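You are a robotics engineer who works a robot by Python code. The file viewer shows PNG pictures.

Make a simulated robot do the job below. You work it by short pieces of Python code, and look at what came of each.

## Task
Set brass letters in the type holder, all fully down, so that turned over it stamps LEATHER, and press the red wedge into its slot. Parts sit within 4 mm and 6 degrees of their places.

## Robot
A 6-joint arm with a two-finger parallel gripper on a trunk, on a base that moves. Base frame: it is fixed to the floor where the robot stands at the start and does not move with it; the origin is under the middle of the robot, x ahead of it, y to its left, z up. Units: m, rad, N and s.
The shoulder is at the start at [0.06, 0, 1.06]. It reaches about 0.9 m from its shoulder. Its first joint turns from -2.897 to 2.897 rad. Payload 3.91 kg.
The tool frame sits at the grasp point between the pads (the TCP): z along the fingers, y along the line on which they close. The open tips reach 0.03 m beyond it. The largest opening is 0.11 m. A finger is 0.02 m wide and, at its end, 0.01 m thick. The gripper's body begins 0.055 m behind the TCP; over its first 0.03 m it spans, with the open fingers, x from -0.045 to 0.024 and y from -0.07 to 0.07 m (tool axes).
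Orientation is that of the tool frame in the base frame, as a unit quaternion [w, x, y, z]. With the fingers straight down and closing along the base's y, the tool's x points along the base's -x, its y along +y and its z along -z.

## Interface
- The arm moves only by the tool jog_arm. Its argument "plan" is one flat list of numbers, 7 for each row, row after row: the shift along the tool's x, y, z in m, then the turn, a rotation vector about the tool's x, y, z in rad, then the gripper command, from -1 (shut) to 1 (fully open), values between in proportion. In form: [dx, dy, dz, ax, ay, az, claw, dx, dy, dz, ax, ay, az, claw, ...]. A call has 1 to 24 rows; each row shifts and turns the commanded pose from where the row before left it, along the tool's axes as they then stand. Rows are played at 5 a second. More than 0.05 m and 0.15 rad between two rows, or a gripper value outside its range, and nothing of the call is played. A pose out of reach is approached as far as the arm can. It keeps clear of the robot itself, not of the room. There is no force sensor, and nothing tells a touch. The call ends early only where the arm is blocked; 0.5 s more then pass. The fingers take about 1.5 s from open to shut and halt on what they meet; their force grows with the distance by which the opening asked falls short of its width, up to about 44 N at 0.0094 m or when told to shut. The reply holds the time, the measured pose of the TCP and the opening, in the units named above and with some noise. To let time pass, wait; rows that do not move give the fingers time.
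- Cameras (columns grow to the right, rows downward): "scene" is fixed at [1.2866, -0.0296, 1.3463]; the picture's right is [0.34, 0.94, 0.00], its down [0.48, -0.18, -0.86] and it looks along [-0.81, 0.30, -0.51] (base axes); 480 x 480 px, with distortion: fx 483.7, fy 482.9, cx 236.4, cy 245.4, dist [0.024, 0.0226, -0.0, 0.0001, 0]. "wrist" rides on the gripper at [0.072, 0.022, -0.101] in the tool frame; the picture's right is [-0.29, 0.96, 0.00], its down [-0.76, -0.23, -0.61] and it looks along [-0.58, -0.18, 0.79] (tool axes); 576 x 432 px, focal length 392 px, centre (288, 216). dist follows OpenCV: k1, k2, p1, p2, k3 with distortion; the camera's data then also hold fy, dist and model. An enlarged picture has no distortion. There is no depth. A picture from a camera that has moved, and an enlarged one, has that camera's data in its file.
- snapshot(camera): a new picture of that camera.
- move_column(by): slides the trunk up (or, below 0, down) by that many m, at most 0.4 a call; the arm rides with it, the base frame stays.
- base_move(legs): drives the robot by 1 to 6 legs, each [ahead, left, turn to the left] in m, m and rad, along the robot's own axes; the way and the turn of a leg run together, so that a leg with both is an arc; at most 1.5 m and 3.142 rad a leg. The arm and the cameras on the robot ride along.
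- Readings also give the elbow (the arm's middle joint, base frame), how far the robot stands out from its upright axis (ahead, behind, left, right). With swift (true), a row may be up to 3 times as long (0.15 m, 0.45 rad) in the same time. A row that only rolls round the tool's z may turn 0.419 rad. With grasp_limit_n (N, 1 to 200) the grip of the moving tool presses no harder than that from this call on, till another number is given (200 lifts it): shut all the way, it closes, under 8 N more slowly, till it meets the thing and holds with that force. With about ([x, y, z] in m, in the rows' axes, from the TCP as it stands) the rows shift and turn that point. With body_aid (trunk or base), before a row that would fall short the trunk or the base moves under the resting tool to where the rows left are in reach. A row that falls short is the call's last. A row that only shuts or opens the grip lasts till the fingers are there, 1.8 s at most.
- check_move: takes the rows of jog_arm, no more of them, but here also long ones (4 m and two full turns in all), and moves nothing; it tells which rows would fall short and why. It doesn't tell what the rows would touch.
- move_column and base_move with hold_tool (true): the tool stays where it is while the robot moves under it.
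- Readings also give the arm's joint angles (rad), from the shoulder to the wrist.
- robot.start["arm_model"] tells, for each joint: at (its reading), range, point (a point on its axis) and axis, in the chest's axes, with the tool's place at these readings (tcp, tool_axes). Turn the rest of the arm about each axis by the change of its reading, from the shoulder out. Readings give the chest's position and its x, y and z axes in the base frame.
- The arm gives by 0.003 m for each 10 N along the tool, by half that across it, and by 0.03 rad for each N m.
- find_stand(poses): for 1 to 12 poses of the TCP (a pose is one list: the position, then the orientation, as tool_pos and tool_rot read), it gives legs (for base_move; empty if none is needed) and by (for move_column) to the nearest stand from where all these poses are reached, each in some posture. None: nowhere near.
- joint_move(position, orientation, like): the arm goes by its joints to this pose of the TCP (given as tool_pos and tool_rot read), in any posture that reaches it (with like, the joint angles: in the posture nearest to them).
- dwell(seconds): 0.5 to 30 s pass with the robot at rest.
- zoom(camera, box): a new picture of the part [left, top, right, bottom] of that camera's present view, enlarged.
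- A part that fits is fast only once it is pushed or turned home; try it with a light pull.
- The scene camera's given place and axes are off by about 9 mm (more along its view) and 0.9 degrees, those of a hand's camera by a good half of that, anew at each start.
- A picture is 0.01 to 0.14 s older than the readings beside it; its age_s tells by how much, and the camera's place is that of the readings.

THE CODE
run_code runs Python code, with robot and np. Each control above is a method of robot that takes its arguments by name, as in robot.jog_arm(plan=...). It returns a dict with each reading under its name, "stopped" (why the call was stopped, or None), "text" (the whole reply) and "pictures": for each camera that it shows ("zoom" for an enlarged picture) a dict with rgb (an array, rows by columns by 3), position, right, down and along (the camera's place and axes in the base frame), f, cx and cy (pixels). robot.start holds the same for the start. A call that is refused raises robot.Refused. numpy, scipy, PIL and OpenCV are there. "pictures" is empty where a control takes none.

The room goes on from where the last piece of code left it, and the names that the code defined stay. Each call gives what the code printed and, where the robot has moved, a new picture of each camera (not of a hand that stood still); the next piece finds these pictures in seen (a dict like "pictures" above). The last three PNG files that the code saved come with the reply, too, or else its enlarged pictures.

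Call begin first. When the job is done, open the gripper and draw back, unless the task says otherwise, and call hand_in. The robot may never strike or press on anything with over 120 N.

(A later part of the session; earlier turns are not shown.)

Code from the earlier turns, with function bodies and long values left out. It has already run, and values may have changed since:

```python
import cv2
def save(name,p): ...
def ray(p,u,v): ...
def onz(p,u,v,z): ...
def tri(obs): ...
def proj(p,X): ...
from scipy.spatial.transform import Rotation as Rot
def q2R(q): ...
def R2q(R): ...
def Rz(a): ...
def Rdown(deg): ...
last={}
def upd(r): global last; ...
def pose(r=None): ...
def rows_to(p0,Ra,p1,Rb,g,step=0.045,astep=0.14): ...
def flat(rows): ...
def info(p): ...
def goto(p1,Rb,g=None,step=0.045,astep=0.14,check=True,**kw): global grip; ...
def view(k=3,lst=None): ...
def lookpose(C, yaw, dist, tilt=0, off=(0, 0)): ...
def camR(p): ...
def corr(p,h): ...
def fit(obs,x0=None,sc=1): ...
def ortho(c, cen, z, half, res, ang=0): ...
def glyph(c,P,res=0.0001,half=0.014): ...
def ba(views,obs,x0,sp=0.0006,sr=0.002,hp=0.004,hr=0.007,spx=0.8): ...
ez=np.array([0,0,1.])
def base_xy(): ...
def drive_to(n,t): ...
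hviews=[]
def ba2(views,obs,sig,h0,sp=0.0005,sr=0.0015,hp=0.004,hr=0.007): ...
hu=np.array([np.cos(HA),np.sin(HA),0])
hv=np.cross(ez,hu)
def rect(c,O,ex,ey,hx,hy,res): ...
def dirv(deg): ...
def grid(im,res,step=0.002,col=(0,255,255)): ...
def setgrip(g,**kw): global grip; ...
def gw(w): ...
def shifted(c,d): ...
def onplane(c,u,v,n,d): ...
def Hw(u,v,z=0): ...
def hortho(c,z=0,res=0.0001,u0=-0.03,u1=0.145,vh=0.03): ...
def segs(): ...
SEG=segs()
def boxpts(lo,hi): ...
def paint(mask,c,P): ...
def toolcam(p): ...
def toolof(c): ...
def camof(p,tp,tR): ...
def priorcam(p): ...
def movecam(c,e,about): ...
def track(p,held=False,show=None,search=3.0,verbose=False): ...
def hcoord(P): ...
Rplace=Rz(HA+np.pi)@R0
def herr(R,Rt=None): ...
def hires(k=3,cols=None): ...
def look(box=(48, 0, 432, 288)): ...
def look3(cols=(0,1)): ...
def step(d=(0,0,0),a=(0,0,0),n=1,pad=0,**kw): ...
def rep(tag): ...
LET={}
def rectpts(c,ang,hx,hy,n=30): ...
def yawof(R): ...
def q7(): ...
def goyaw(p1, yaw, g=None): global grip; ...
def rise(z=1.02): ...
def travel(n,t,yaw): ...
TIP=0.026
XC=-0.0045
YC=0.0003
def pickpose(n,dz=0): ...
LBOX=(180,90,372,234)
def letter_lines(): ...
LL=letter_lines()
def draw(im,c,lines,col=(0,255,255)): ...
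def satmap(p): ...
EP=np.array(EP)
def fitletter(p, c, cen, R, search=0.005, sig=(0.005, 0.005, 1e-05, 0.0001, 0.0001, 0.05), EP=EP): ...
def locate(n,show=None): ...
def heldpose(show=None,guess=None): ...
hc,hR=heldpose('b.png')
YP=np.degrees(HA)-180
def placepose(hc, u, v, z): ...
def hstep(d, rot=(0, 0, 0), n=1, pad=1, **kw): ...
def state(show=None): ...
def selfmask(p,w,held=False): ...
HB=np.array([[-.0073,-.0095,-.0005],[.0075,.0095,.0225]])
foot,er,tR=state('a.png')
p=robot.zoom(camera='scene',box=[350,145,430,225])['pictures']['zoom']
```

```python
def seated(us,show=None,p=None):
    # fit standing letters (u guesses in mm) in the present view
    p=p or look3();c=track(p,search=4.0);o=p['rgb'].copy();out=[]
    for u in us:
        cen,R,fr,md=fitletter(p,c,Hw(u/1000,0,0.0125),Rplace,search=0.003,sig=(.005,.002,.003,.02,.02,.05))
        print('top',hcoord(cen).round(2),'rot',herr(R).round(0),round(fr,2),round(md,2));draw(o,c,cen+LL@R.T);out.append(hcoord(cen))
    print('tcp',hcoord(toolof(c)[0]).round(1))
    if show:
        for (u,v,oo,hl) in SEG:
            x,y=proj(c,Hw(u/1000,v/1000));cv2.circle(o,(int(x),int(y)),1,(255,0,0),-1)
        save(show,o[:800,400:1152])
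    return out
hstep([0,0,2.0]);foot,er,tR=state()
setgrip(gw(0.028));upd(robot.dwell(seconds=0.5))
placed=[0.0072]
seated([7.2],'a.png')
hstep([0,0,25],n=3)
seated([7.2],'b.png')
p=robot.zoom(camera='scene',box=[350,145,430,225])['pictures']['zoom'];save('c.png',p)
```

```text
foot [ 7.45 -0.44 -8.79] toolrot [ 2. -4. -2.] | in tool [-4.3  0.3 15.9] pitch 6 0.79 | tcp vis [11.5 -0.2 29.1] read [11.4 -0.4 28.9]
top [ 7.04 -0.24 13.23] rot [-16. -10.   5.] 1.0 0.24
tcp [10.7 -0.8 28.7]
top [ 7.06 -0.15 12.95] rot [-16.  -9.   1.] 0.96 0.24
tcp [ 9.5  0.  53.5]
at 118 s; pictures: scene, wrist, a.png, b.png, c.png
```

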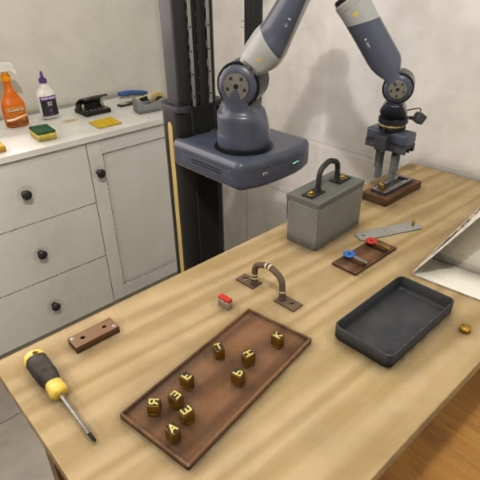

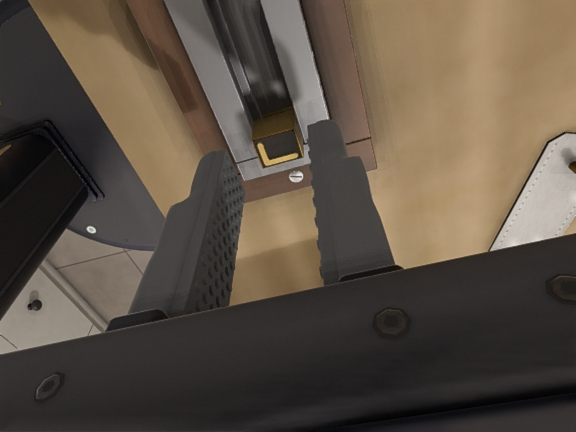

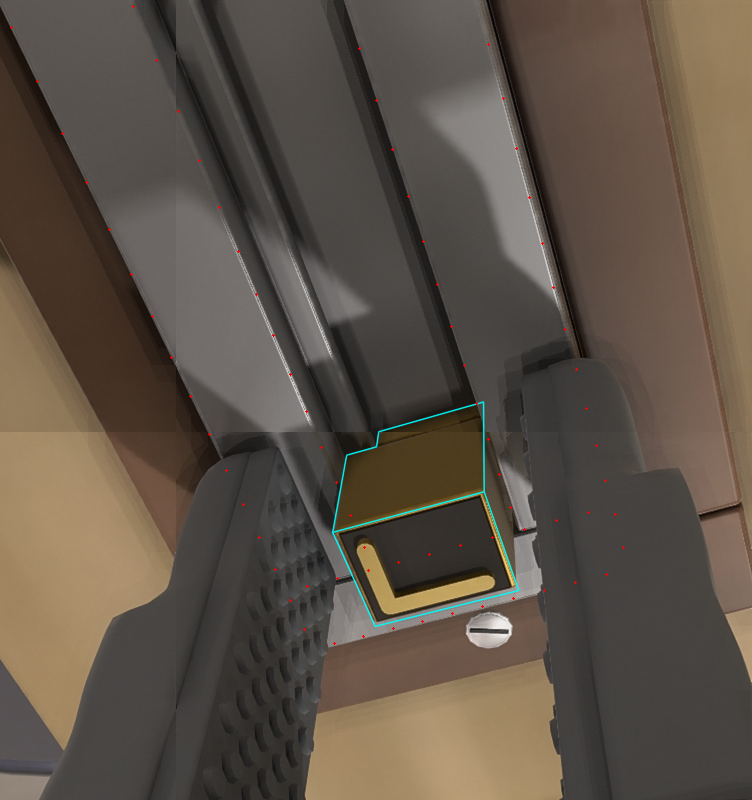

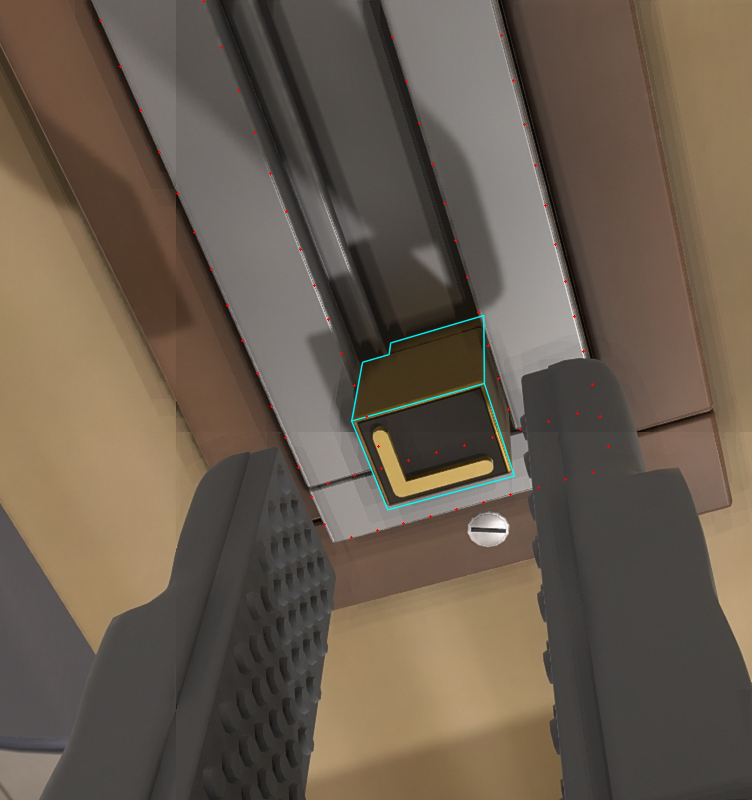

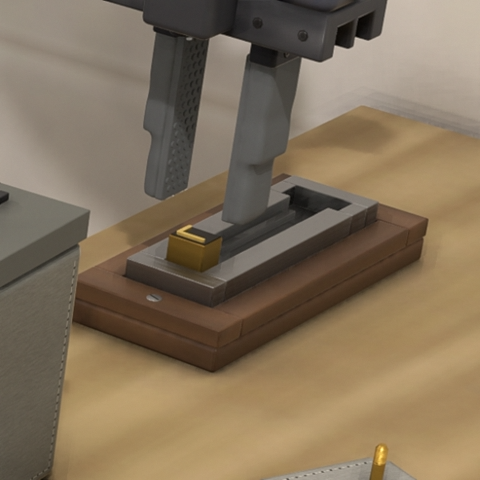

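```python
tc=[track(v) for v in hviews]
a=grid(rect(tc[4],Hw(0,0,-0.005),-hv,ez,0.016,0.012,0.00005),0.00005,0.001)
b=grid(rect(tc[3],Hw(0.098,-0.0097,-0.005),-hu,ez,0.016,0.012,0.00005),0.00005,0.001)
c_=grid(rect(tc[2],Hw(0.098,0.0097,-0.005),hu,ez,0.016,0.012,0.00005),0.00005,0.001)
d_=grid(rect(tc[1],Hw(0.11415,0,-0.005),hv,ez,0.016,0.012,0.00005),0.00005,0.001)
im=np.vstack([np.hstack([a,b]),np.hstack([c_,d_])]);save('a.png',(255*(im/255.)**0.6).astype(np.uint8))
```

```text
at 118 s; pictures: a.png
```

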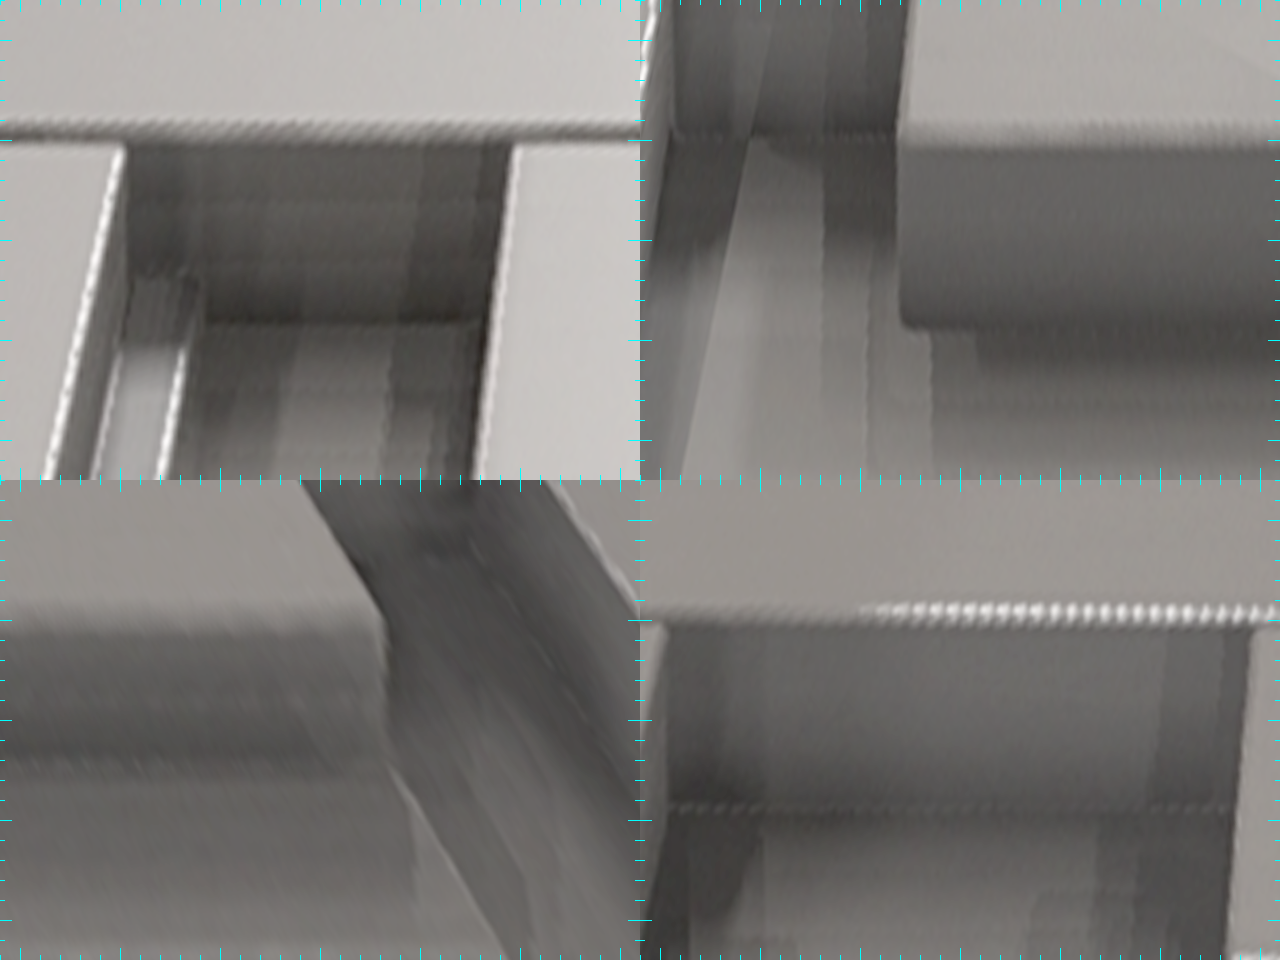

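```python
GD=0.0093
def locate(n,show=None):
    p=look(LBOX);c=priorcam(p);tp,tR=toolof(c)
    cen,R,fr,md=fitletter(p,c,LET[n][0],Rdown(LET[n][1]-90),sig=(.005,.005,.0005,1e-4,1e-4,.03))
    rel=tR.T@(cen-tp);ye=(yawof(tR)-yawof(R)+180)%360-180
    if show:
        o=p['rgb'].copy();draw(o,c,cen+LL@R.T);save(show,o)
    print(n,'world shift',((cen-LET[n][0])*1000).round(1),'in tool',(rel*1000).round(1),'yaw err',round(ye,1),'fit',round(fr,2),round(md,2))
    return rel,tR,ye,fr
def approach(n,t=-0.1,w=0.026):
    pp,R=pickpose(n,0.06)
    travel(0.2,t,np.clip(yawof(R),-60,120))
    goyaw([pp[0],pp[1],0.98],yawof(R),g=gw(w));goto(pp,R)
    pp,R=pickpose(n,0.018);goto(pp,R,step=0.015);step(pad=1)
    rel,tR,ye,fr=locate(n)
    for i in range(3):
        assert fr>0.6
        if max(abs(rel[0]-XC),abs(rel[1]-YC))<0.0008 and abs(rel[2]-0.031)<0.002: break
        step((rel[0]-XC,rel[1]-YC,rel[2]-0.031),pad=1);rel,tR,ye,fr=locate(n)
    return locate(n,'a.png')
rel,tR,ye,fr=approach('E2',w=0.0235)
```

```text
E2 world shift [-0.4  1.3  1.2] in tool [-5.   1.  33.4] yaw err -0.7 fit 0.74 0.27
E2 world shift [-0.6  0.5  1.1] in tool [-4.9  0.1 31.2] yaw err -0.4 fit 0.82 0.29
E2 world shift [-0.6  0.5  1.1] in tool [-4.9  0.  31.3] yaw err -0.3 fit 0.8 0.26
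at 129 s; pictures: scene, wrist, a.png
```

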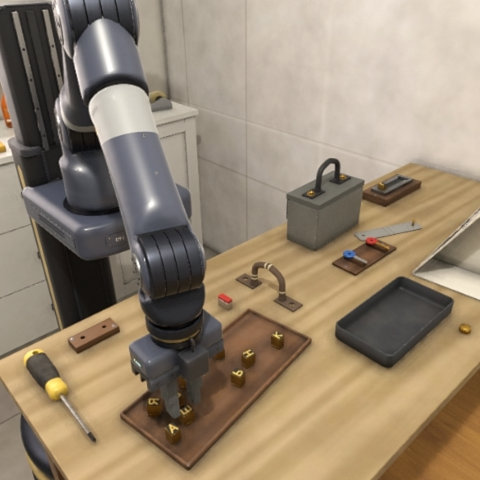

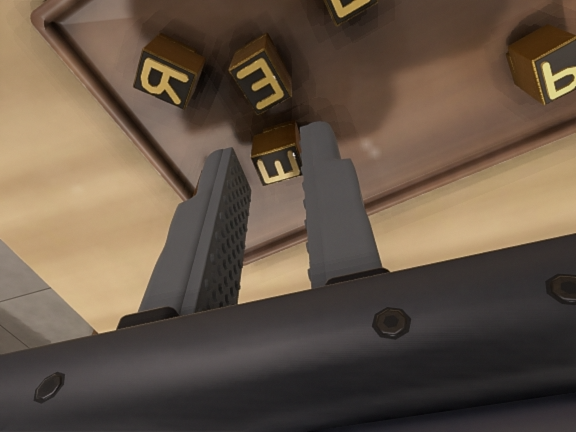

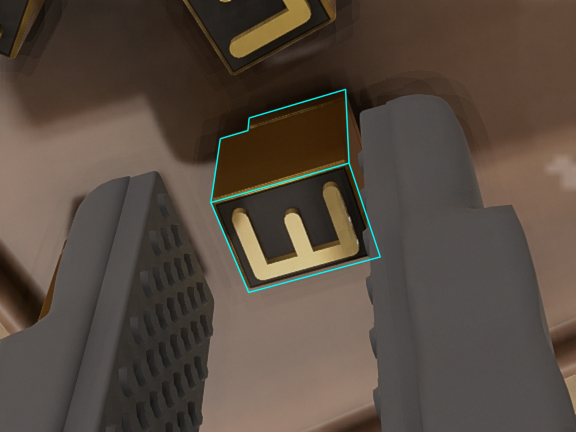

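```python
def descend(n):
    rel,tR,ye,fr=locate(n)
    step((0,0,rel[2]-0.024),n=2,pad=1);rel,tR,ye,fr=locate(n)
    dx=rel[0]-XC;dy=rel[1]-YC
    step((dx*0.7,dy*0.7,rel[2]-(TIP-GD)),n=2,pad=1)
    return locate(n,'a.png')
rel,tR,ye,fr=descend('E2')
p=robot.zoom(camera='scene',box=[140,370,220,450])['pictures']['zoom'];save('b.png',p)
```

```text
E2 world shift [-0.6  0.5  1. ] in tool [-4.9  0.  31.3] yaw err -0.4 fit 0.78 0.22
E2 world shift [-0.7  0.6  1.6] in tool [-5.2  0.6 24.7] yaw err -0.5 fit 0.79 0.28
E2 world shift [-0.8  1.4  1.5] in tool [-4.6  0.8 16.5] yaw err -0.6 fit 0.84 0.47
at 131 s; pictures: scene, wrist, a.png, b.png
```

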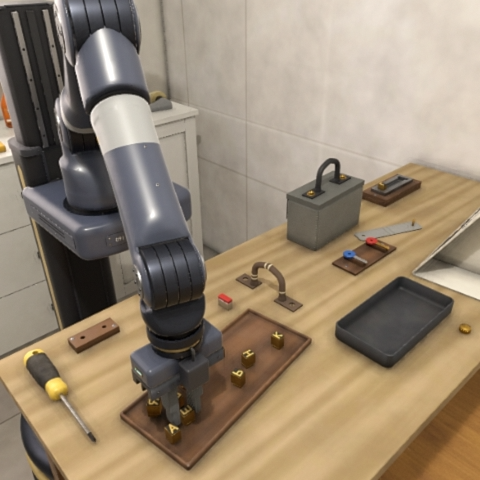

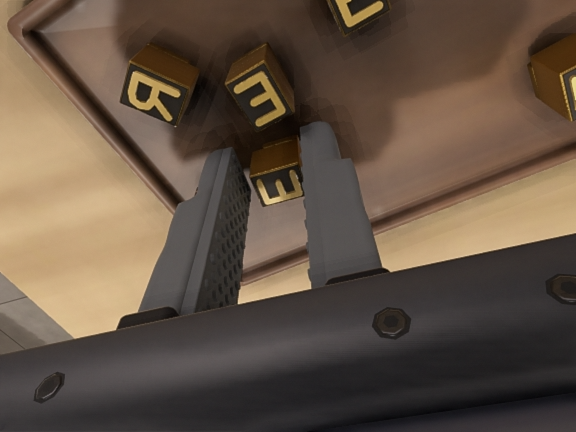

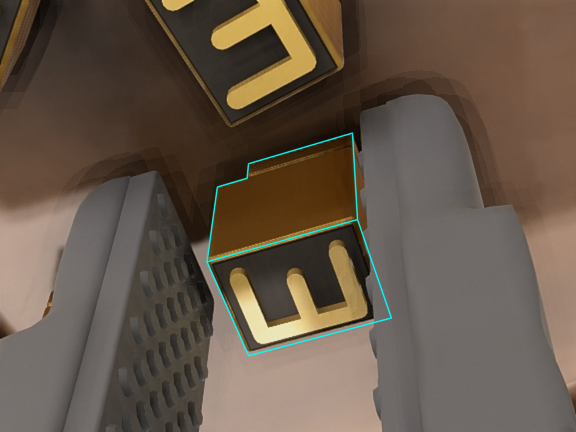

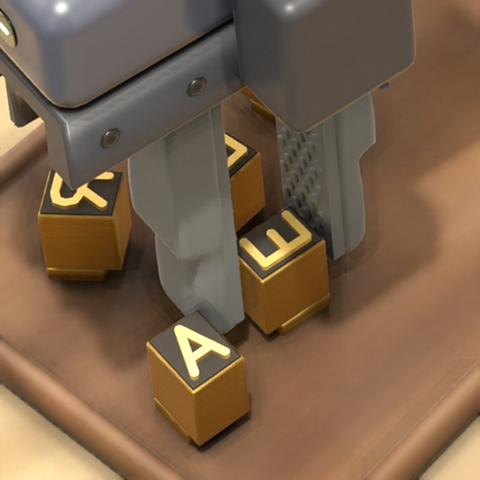

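```python
def grab():
    global hc
    setgrip(-1,grasp_limit_n=20);upd(robot.dwell(seconds=0.5))
    step((0,0,-0.012),n=2);step((0,0,-0.03),n=2);hc,hR=heldpose('b.png')
    assert 0.016<last['opening']<0.0185
def carry(u):
    travel(0.17,0.35,YP)
    pp=placepose(hc,u,1,18)
    goto([pp[0],pp[1],1.0],Rplace);goto(pp+0.03*ez,Rplace);goto(pp,Rplace,step=0.015);step(pad=1)
    return state('a.png')
grab()
foot,er,tR=carry(25)
```

```text
held [-4.77  0.26 16.37] rot [-4.  9. -1.] fit 0.67 0.18 open 0.0173
foot [27.89  1.34 19.55] toolrot [ 1. -9. -2.] | in tool [-4.7  0.2 16.2] pitch 8 0.79 | tcp vis [32.1  1.6 57.8] read [31.8  1.7 58.5]
at 145 s; pictures: scene, wrist, b.png, a.png
```

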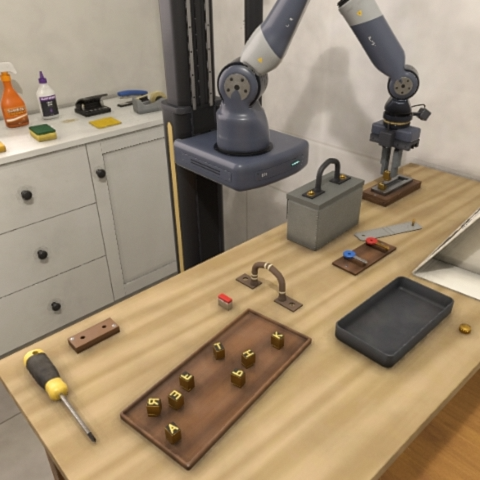

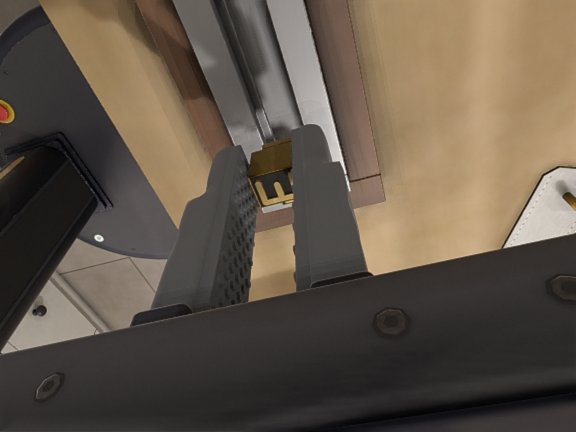

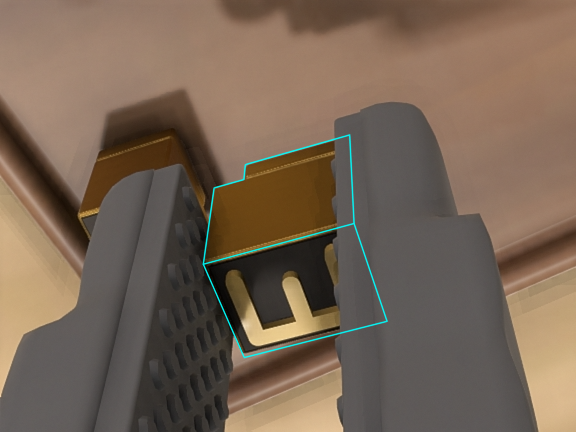

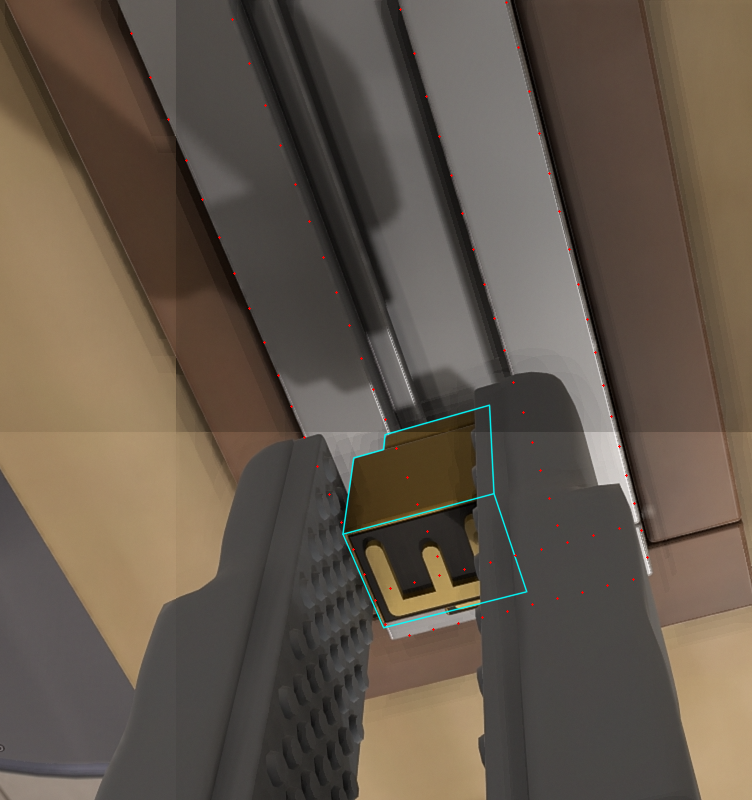

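```python
def enter(ut):
    foot,er,tR=state()
    hstep([ut+4.5-foot[0],1.2-foot[1],15-foot[2]],-er,n=1);foot,er,tR=state()
    assert foot[0]>ut+2
    hstep([0.5*(ut+4.5-foot[0]),0.5*(1.2-foot[1]),3-foot[2]],n=3);foot,er,tR=state()
    if abs(foot[1]-1.4)>1.1: hstep([0,1.4-foot[1],0]);foot,er,tR=state()
    assert abs(foot[1]-1.6)<1.6 and foot[0]>ut+1.5
    hstep([0,0,-1.7-foot[2]],n=2);foot,er,tR=state()
    for i in range(3):
        if -0.9<foot[1]<0.1: break
        hstep([0,(-0.35-foot[1])*(1 if i==0 else .7),0]);foot,er,tR=state()
    assert foot[1]<0.45
    hstep([0,0,-7.5-foot[2]],n=3);foot,er,tR=state('a.png')
    return foot
foot=enter(21.1)
```

```text
foot [27.92  1.33 19.59] toolrot [ 1. -9. -2.] | in tool [-4.7  0.2 16.2] pitch 8 0.79 | tcp vis [32.1  1.6 57.9] read [31.8  1.7 58.5]
foot [25.81  0.16 15.21] toolrot [-5. -1. -0.] | in tool [-4.7  0.2 16.3] pitch 8 0.79 | tcp vis [30.3  0.7 53.5] read [29.6 -0.2 53.5]
foot [24.45  1.13  1.63] toolrot [1. 4. 1.] | in tool [-4.8  0.2 16.4] pitch 8 0.79 | tcp vis [29.2  1.4 40. ] read [30.   1.2 40.5]
foot [27.87 -0.16  2.7 ] toolrot [2. 5. 0.] | in tool [-3.1  1.  13.4] pitch -3 0.76 | tcp vis [31.3  0.8 38. ] read [30.1  0.8 37.9]
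foot [25.5   0.14 -9.57] toolrot [-1.  5.  1.] | in tool [-4.9  0.2 16.6] pitch 10 0.76 | tcp vis [30.4  0.4 29. ] read [30.2  0.2 28.8]
at 148 s; pictures: scene, wrist, a.png
```

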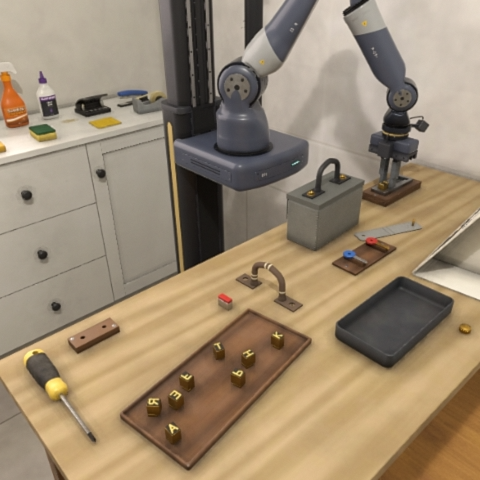

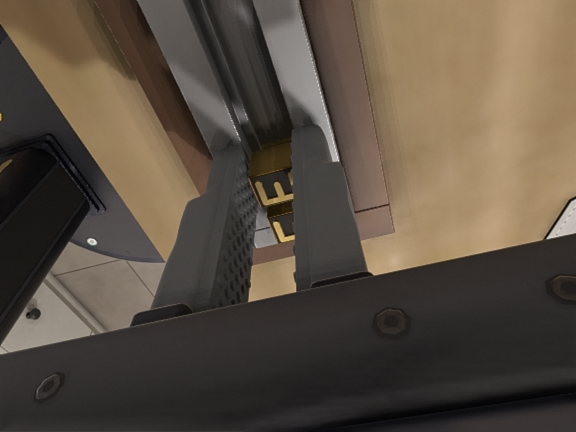

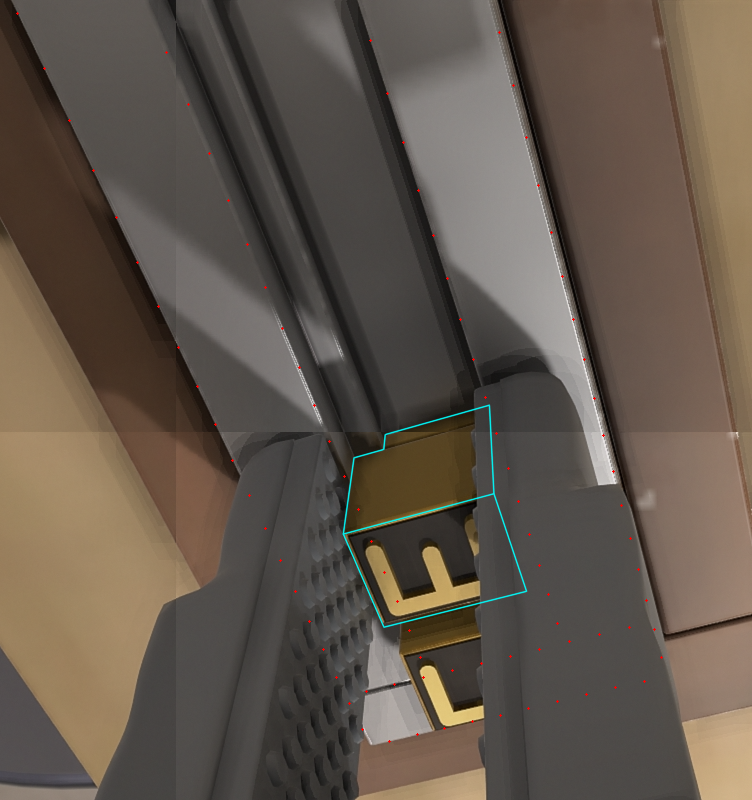

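```python
EP_all=EP.copy();EPn=EP[~((EP[:,9]==1)&(EP[:,0]<-0.006))]
def state(show=None):
    global lastp,lastc
    p=look3();c=track(p,held=True,search=4.0);tp,tR=toolof(c);lastp,lastc=p,c
    cen,R,fr,md=fitletter(p,toolcam(p),hc,np.eye(3),search=0.001,sig=(.002,.0002,.002,.002,.02,.002),EP=EPn)
    foot=hcoord(tp+tR@(hc+np.array([0,0,0.022])));er=herr(tR)
    print('foot',foot.round(2),'toolrot',er.round(0),'| slip',((cen-hc)*1000).round(1),'pitch',round(Rot.from_matrix(R).as_rotvec()[1]*1000),round(fr,2),'| tcp vis',hcoord(tp).round(1),'read',hcoord(p['tool'][0]).round(1))
    if show:
        o=p['rgb'].copy();draw(o,toolcam(p),cen+LL@R.T)
        for (u,v,oo,hl) in SEG:
            x,y=proj(c,Hw(u/1000,v/1000));cv2.circle(o,(int(x),int(y)),1,(255,0,0),-1)
        save(show,o[:800,400:1152])
    return foot,er,tR
def gapview(name):
    p=look((220,150,316,258));c=dict(lastc)
    for k in ('rgb','f','cx','cy'): c[k]=p[k]
    save(name,p)
hstep([0,-0.3,2.0]);foot,er,tR=state()
hstep([20.6-foot[0],0,0],n=4);foot,er,tR=state();gapview('b.png')
```

```text
foot [25.55  0.16 -9.17] toolrot [-0.  5.  1.] | slip [ 0.4  0.2 -0.8] pitch 5 0.81 | tcp vis [30.5  0.4 29.2] read [30.3  0.2 29. ]
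foot [20.03 -0.34 -8.38] toolrot [1. 3. 1.] | slip [ 0.4  0.2 -0.8] pitch 5 0.81 | tcp vis [24.9 -0.1 30. ] read [25.2 -0.1 29.8]
at 150 s; pictures: scene, wrist, b.png
```

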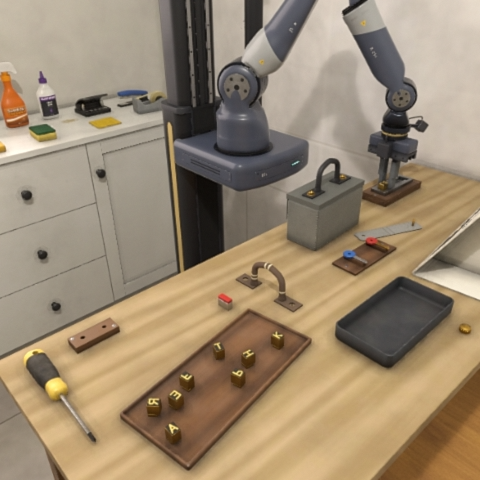

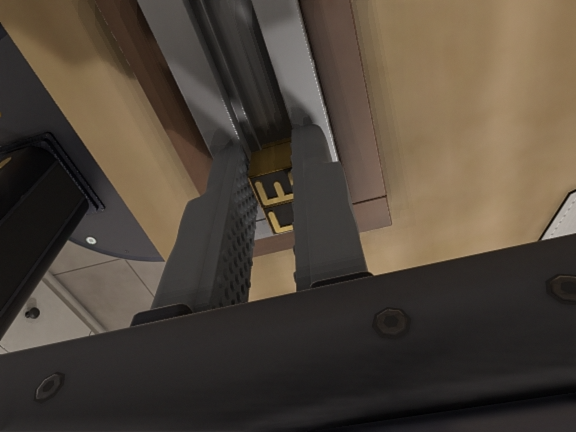

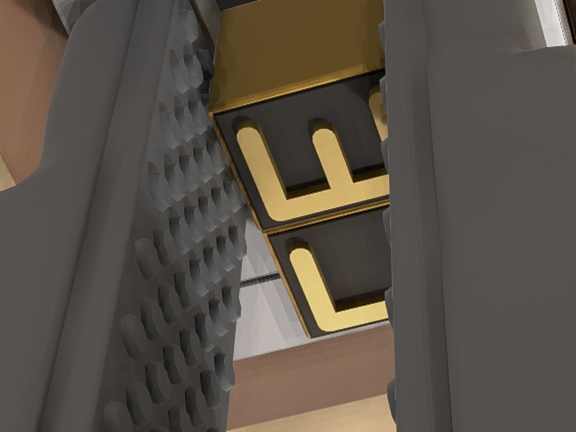

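```python
def seated(us,show=None,p=None):
    p=p or look3();c=track(p,search=4.0,verbose=True);o=p['rgb'].copy();out=[]
    for u in us:
        cen,R,fr,md=fitletter(p,c,Hw(u/1000,0,0.013),Rplace,search=0.002,sig=(.005,.002,.001,.01,.01,.05),EP=EPn)
        print('top',hcoord(cen).round(2),'rot',herr(R).round(0),round(fr,2),round(md,2));draw(o,c,cen+LL@R.T);out.append(hcoord(cen))
    print('tcp',hcoord(toolof(c)[0]).round(1))
    if show:
        im=grid(hortho(c,z=0.013,res=0.0001,u0=-0.015,u1=0.125,vh=0.02),0.0001)
        save(show,im)
    return out
def release(ut):
    foot,er,tR=state()
    hstep([0,0,-9.8-foot[2]]);foot,er,tR=state();gapview('b.png')
    setgrip(gw(0.028));upd(robot.dwell(seconds=0.5))
    placed.append(ut/1000)
    hstep([0,0,8],n=2);hstep([0,0,30],n=2)
    tp,tR=pose();goto(Hw(max(0.045,ut/1000+0.01),0.01,0.105),Rplace,g=gw(0.07))
    return seated([ut],'a.png')
release(21.1)
```

```text
foot [20.03 -0.34 -8.38] toolrot [1. 3. 1.] | slip [ 0.4  0.2 -0.9] pitch 5 0.81 | tcp vis [24.9 -0.1 30. ] read [25.2 -0.1 29.8]
foot [20.94 -0.81 -9.39] toolrot [0. 3. 1.] | slip [ 0.5  0.2 -0.9] pitch 5 0.81 | tcp vis [25.8 -0.5 29. ] read [25.2 -1.8 28.7]
track n 53 6 med 0.061 corr [-1.19 -0.67 -0.65  0.04  0.13  0.03]
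top [20.3  -0.36 11.61] rot [-11. -11.  -1.] 1.0 0.25
tcp [ 43.9  13.4 103.6]
at 154 s; pictures: scene, wrist, b.png, a.png
```

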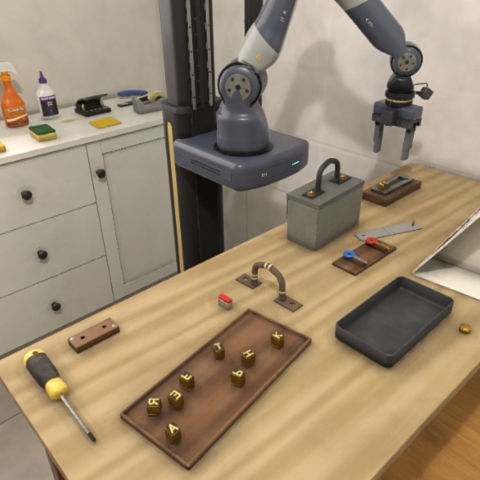

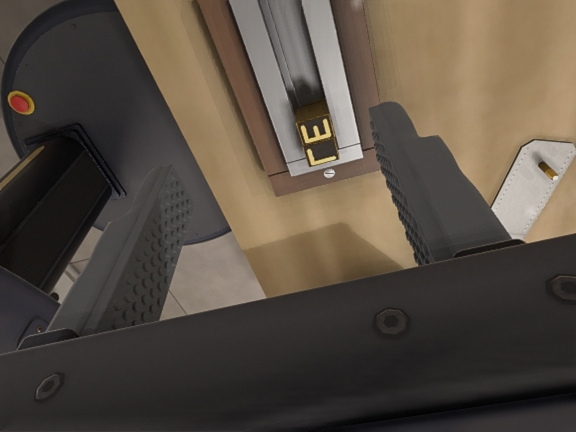

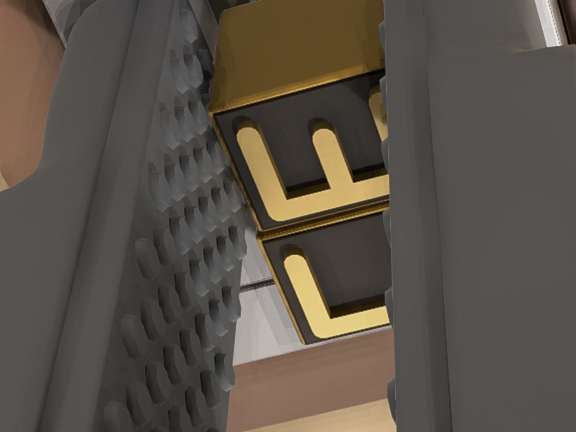

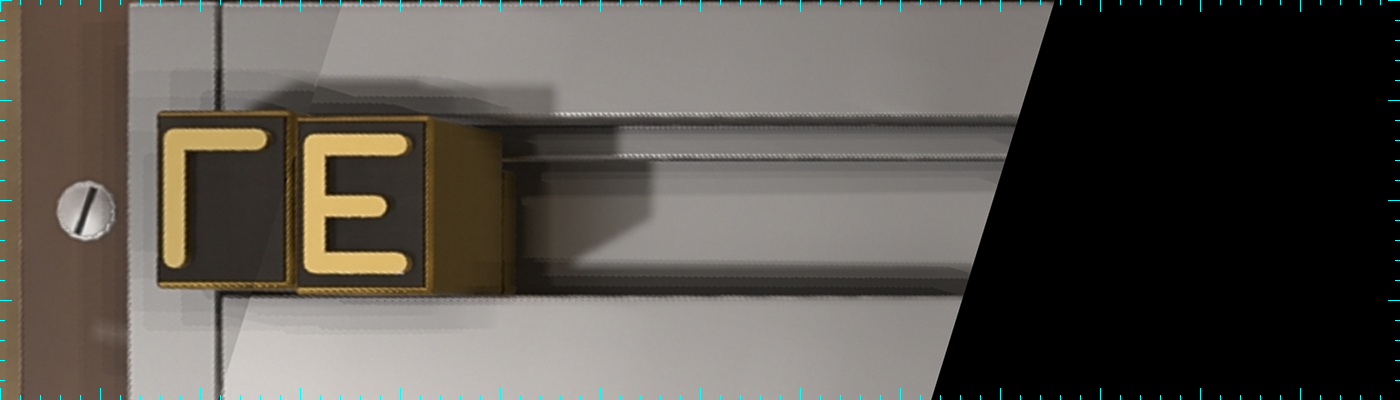

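```python
rel,tR,ye,fr=approach('A')
rel,tR,ye,fr=descend('A')
p=robot.zoom(camera='scene',box=[140,385,220,465])['pictures']['zoom'];save('b.png',p)
```

```text
A world shift [-1.2  0.7  1.4] in tool [-7.1  0.2 33.5] yaw err -0.2 fit 1.0 0.54
A world shift [0.1 1.  1.3] in tool [-4.3  1.2 31.3] yaw err -0.1 fit 1.0 0.57
A world shift [-0.5  1.   1.6] in tool [-4.4  0.6 31.6] yaw err -0.1 fit 1.0 0.52
A world shift [-0.6  1.1  1.4] in tool [-4.5  0.6 31.8] yaw err -0.0 fit 0.99 0.53
A world shift [-0.5  1.   1.6] in tool [-4.4  0.7 31.6] yaw err -0.1 fit 0.99 0.61
A world shift [-0.6 -0.4  1.6] in tool [-3.6  0.2 23.4] yaw err -0.1 fit 1.0 0.56
A world shift [-1.6  0.9  1.7] in tool [-3.9  0.4 16.3] yaw err -0.1 fit 0.95 0.59
at 171 s; pictures: scene, wrist, a.png, b.png
```

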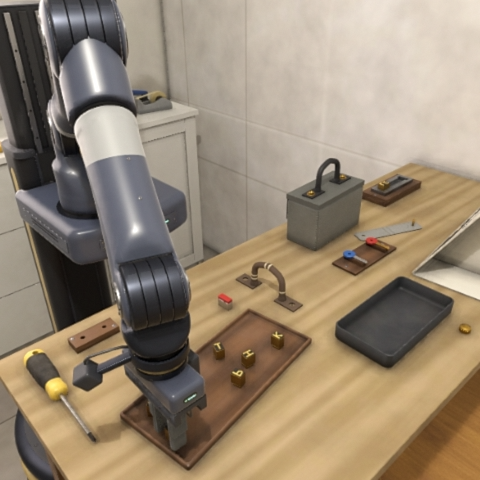

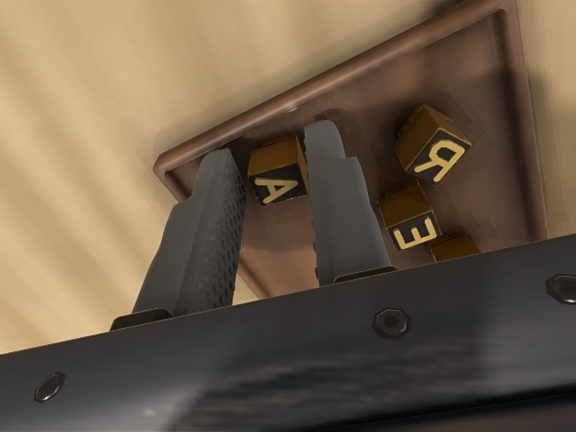

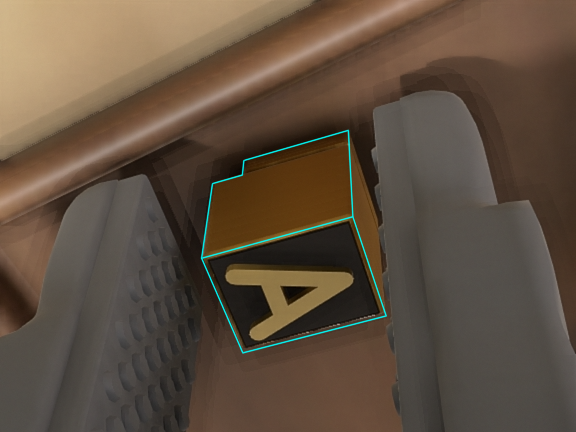

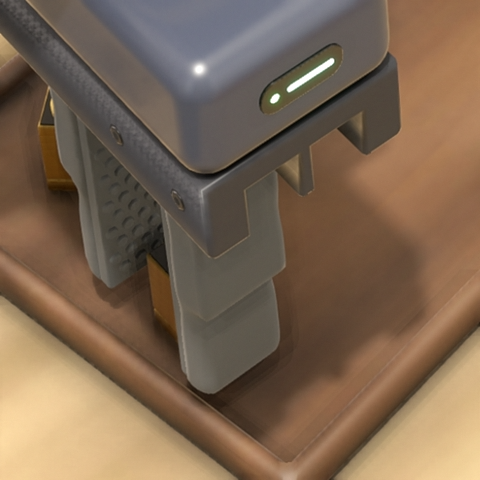

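```python
grab()
foot,er,tR=carry(35.4+4.5)
foot=enter(35.4)
```

```text
held [-3.98  0.25 16.42] rot [-2.  9.  1.] fit 0.68 0.14 open 0.0173
foot [39.1   3.64 16.96] toolrot [ 2. -6.  4.] | slip [ 0.5  0.2 -0.9] pitch 5 0.81 | tcp vis [42.8  3.8 55.4] read [43.6  3.7 56.5]
foot [39.1   3.64 16.96] toolrot [ 2. -6.  4.] | slip [ 0.4  0.2 -0.8] pitch 5 0.81 | tcp vis [42.8  3.9 55.4] read [43.6  3.7 56.5]
foot [40.1   1.32 14.58] toolrot [ 0.  4. -2.] | slip [ 0.5  0.2 -0.9] pitch 6 0.81 | tcp vis [44.2  1.6 53. ] read [44.6  1.6 54.4]
foot [4.019e+01 3.000e-02 4.490e+00] toolrot [ 1.  3. -2.] | slip [ 0.4  0.2 -0.8] pitch 5 0.81 | tcp vis [44.3  0.2 42.9] read [43.5 -0.3 42.8]
foot [41.49  0.8   5.52] toolrot [ 0.  3. -1.] | slip [ 0.4  0.2 -0.8] pitch 6 0.81 | tcp vis [45.6  1.  43.9] read [44.2  0.2 44.7]
foot [40.37  2.04 -3.82] toolrot [ 1.  2. -2.] | slip [ 0.3  0.1 -0.6] pitch 7 0.81 | tcp vis [44.4  2.2 34.6] read [45.1  3.  35.2]
foot [40.44 -0.17 -2.54] toolrot [ 1.  2. -2.] | slip [ 0.4  0.2 -0.8] pitch 5 0.81 | tcp vis [44.5  0.  35.9] read [45.2  0.5 36.7]
foot [41.37 -0.28 -8.02] toolrot [ 2.  3. -2.] | slip [ 0.3  0.1 -0.7] pitch 6 0.81 | tcp vis [45.5 -0.1 30.4] read [45.   0.4 31.2]
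at 193 s; pictures: scene, wrist, b.png, a.png
```

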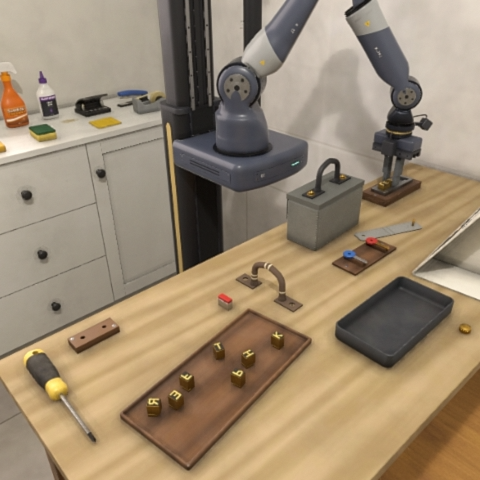

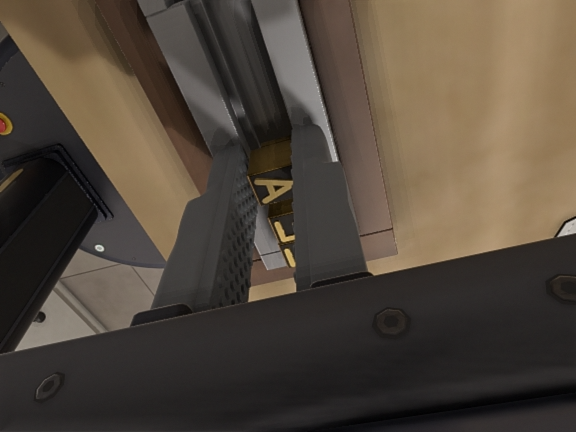

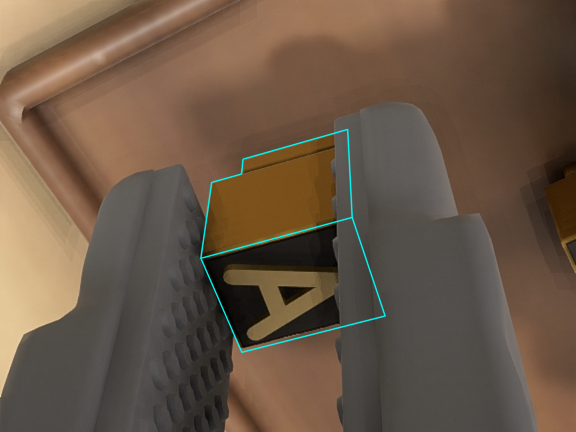

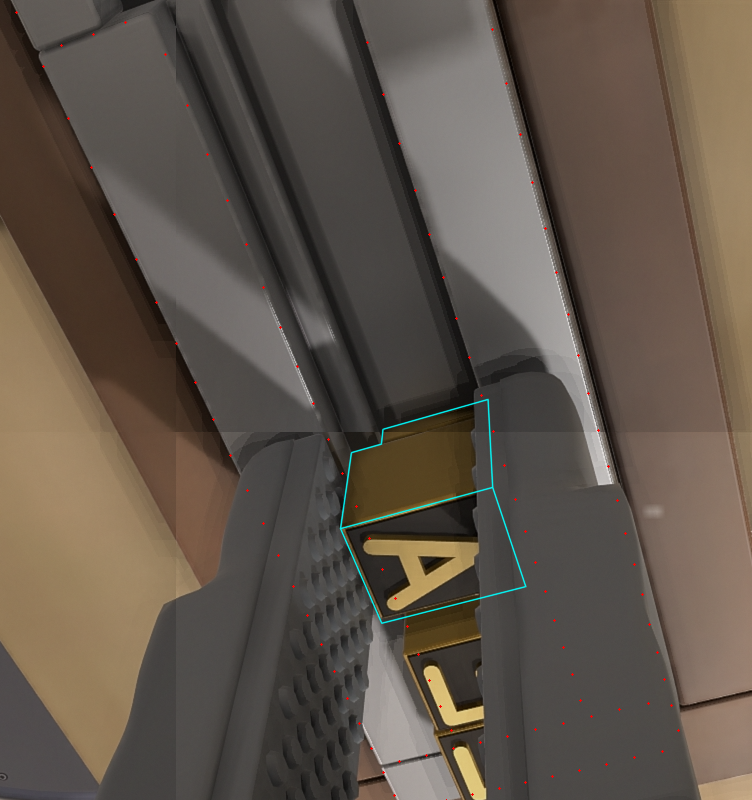

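```python
hstep([35.3-foot[0],0,0],n=4);foot,er,tR=state();gapview('b.png')
```

```text
foot [35.6  -0.19 -7.06] toolrot [ 1.  2. -2.] | slip [ 0.3  0.1 -0.6] pitch 7 0.81 | tcp vis [39.7  0.  31.3] read [38.9 -0.3 31.3]
at 194 s; pictures: scene, wrist, b.png
```

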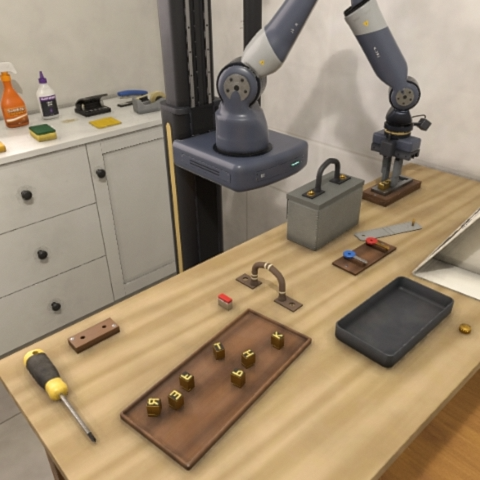

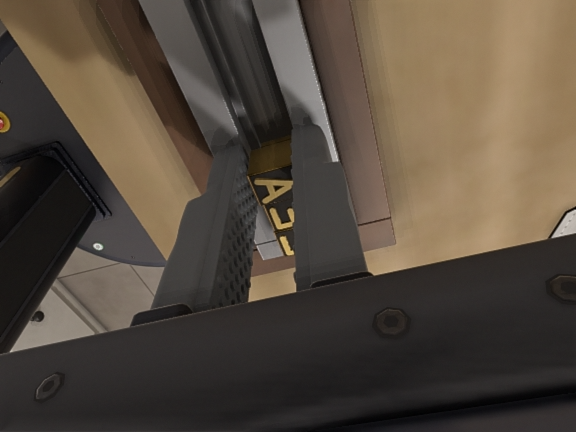

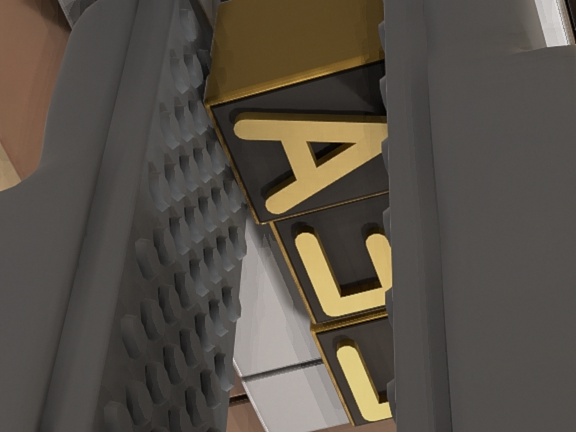

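```python
release(35.4)
```

```text
foot [35.6  -0.19 -7.06] toolrot [ 1.  2. -2.] | slip [ 0.4  0.2 -0.7] pitch 6 0.81 | tcp vis [39.7  0.  31.3] read [38.9 -0.3 31.3]
foot [35.5   0.05 -9.05] toolrot [ 1.  4. -2.] | slip [ 0.4  0.2 -0.8] pitch 6 0.81 | tcp vis [39.6  0.3 29.4] read [37.8  0.2 29.5]
track n 49 6 med 0.071 corr [-0.7  -0.69 -1.01  0.11  0.06 -0.4 ]
top [34.52  0.54 11.77] rot [-13. -15.  -6.] 0.96 0.25
tcp [ 43.2   9.5 103.4]
at 198 s; pictures: scene, wrist, b.png, a.png
```

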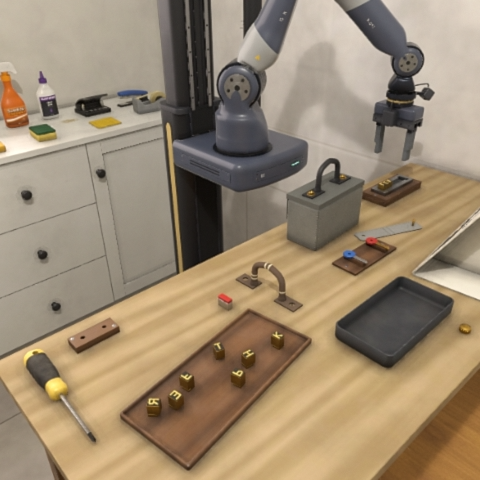

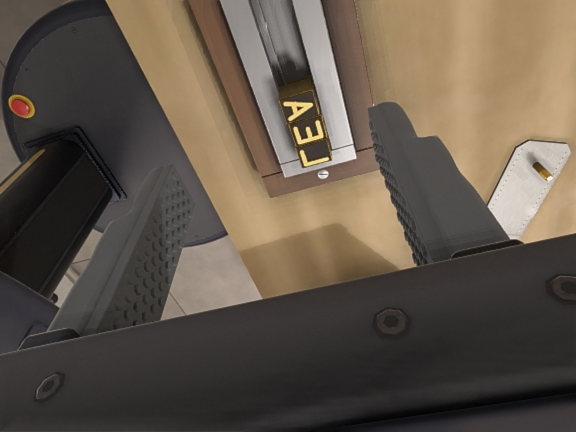

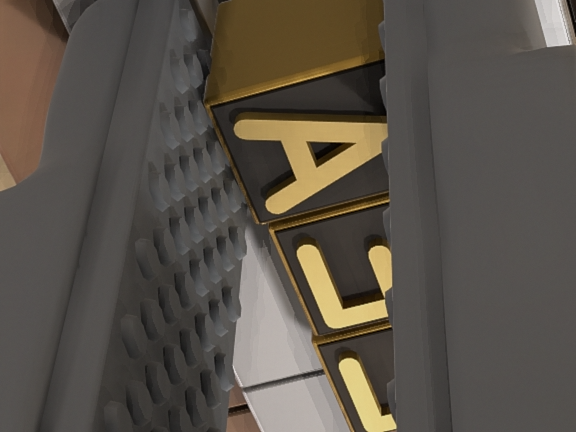

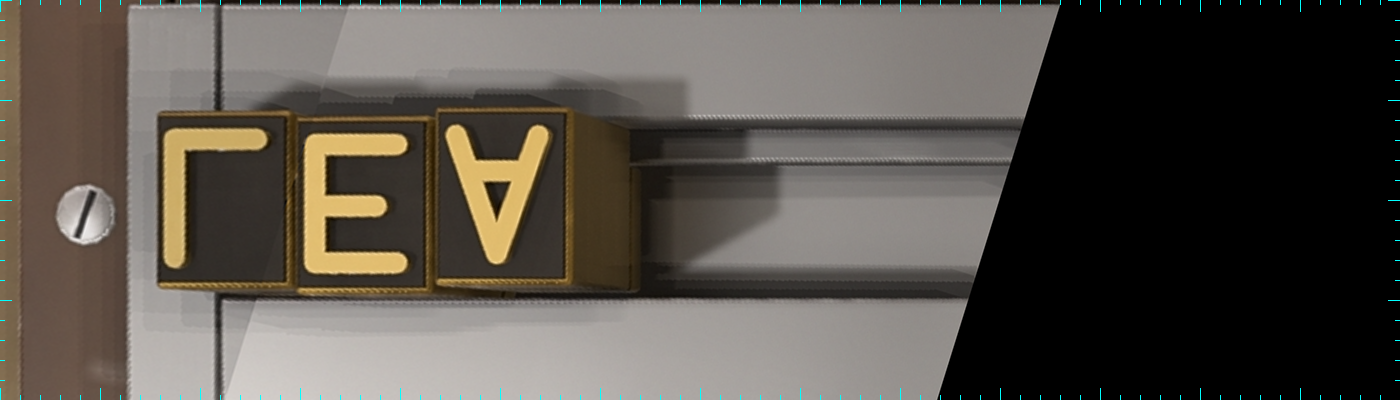

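```python
rel,tR,ye,fr=approach('T')
rel,tR,ye,fr=descend('T')
```

```text
T world shift [ 0.4 -0.4  1.3] in tool [-6.4  2.2 34.5] yaw err 0.2 fit 0.85 0.59
T world shift [-0.3 -0.7  1.1] in tool [-4.1  0.5 30.3] yaw err -0.0 fit 0.98 0.47
T world shift [-0.3 -0.7  1. ] in tool [-4.1  0.5 30.4] yaw err -0.0 fit 0.97 0.45
T world shift [-0.3 -0.7  1.1] in tool [-4.   0.5 30.3] yaw err -0.0 fit 0.99 0.48
T world shift [ 0.2 -0.8  1.3] in tool [-4.   0.4 24.7] yaw err -0.1 fit 0.97 0.5
T world shift [ 0.1 -0.5  0.9] in tool [-4.6  0.2 16.6] yaw err -0.2 fit 0.99 0.5
at 215 s; pictures: scene, wrist, a.png
```

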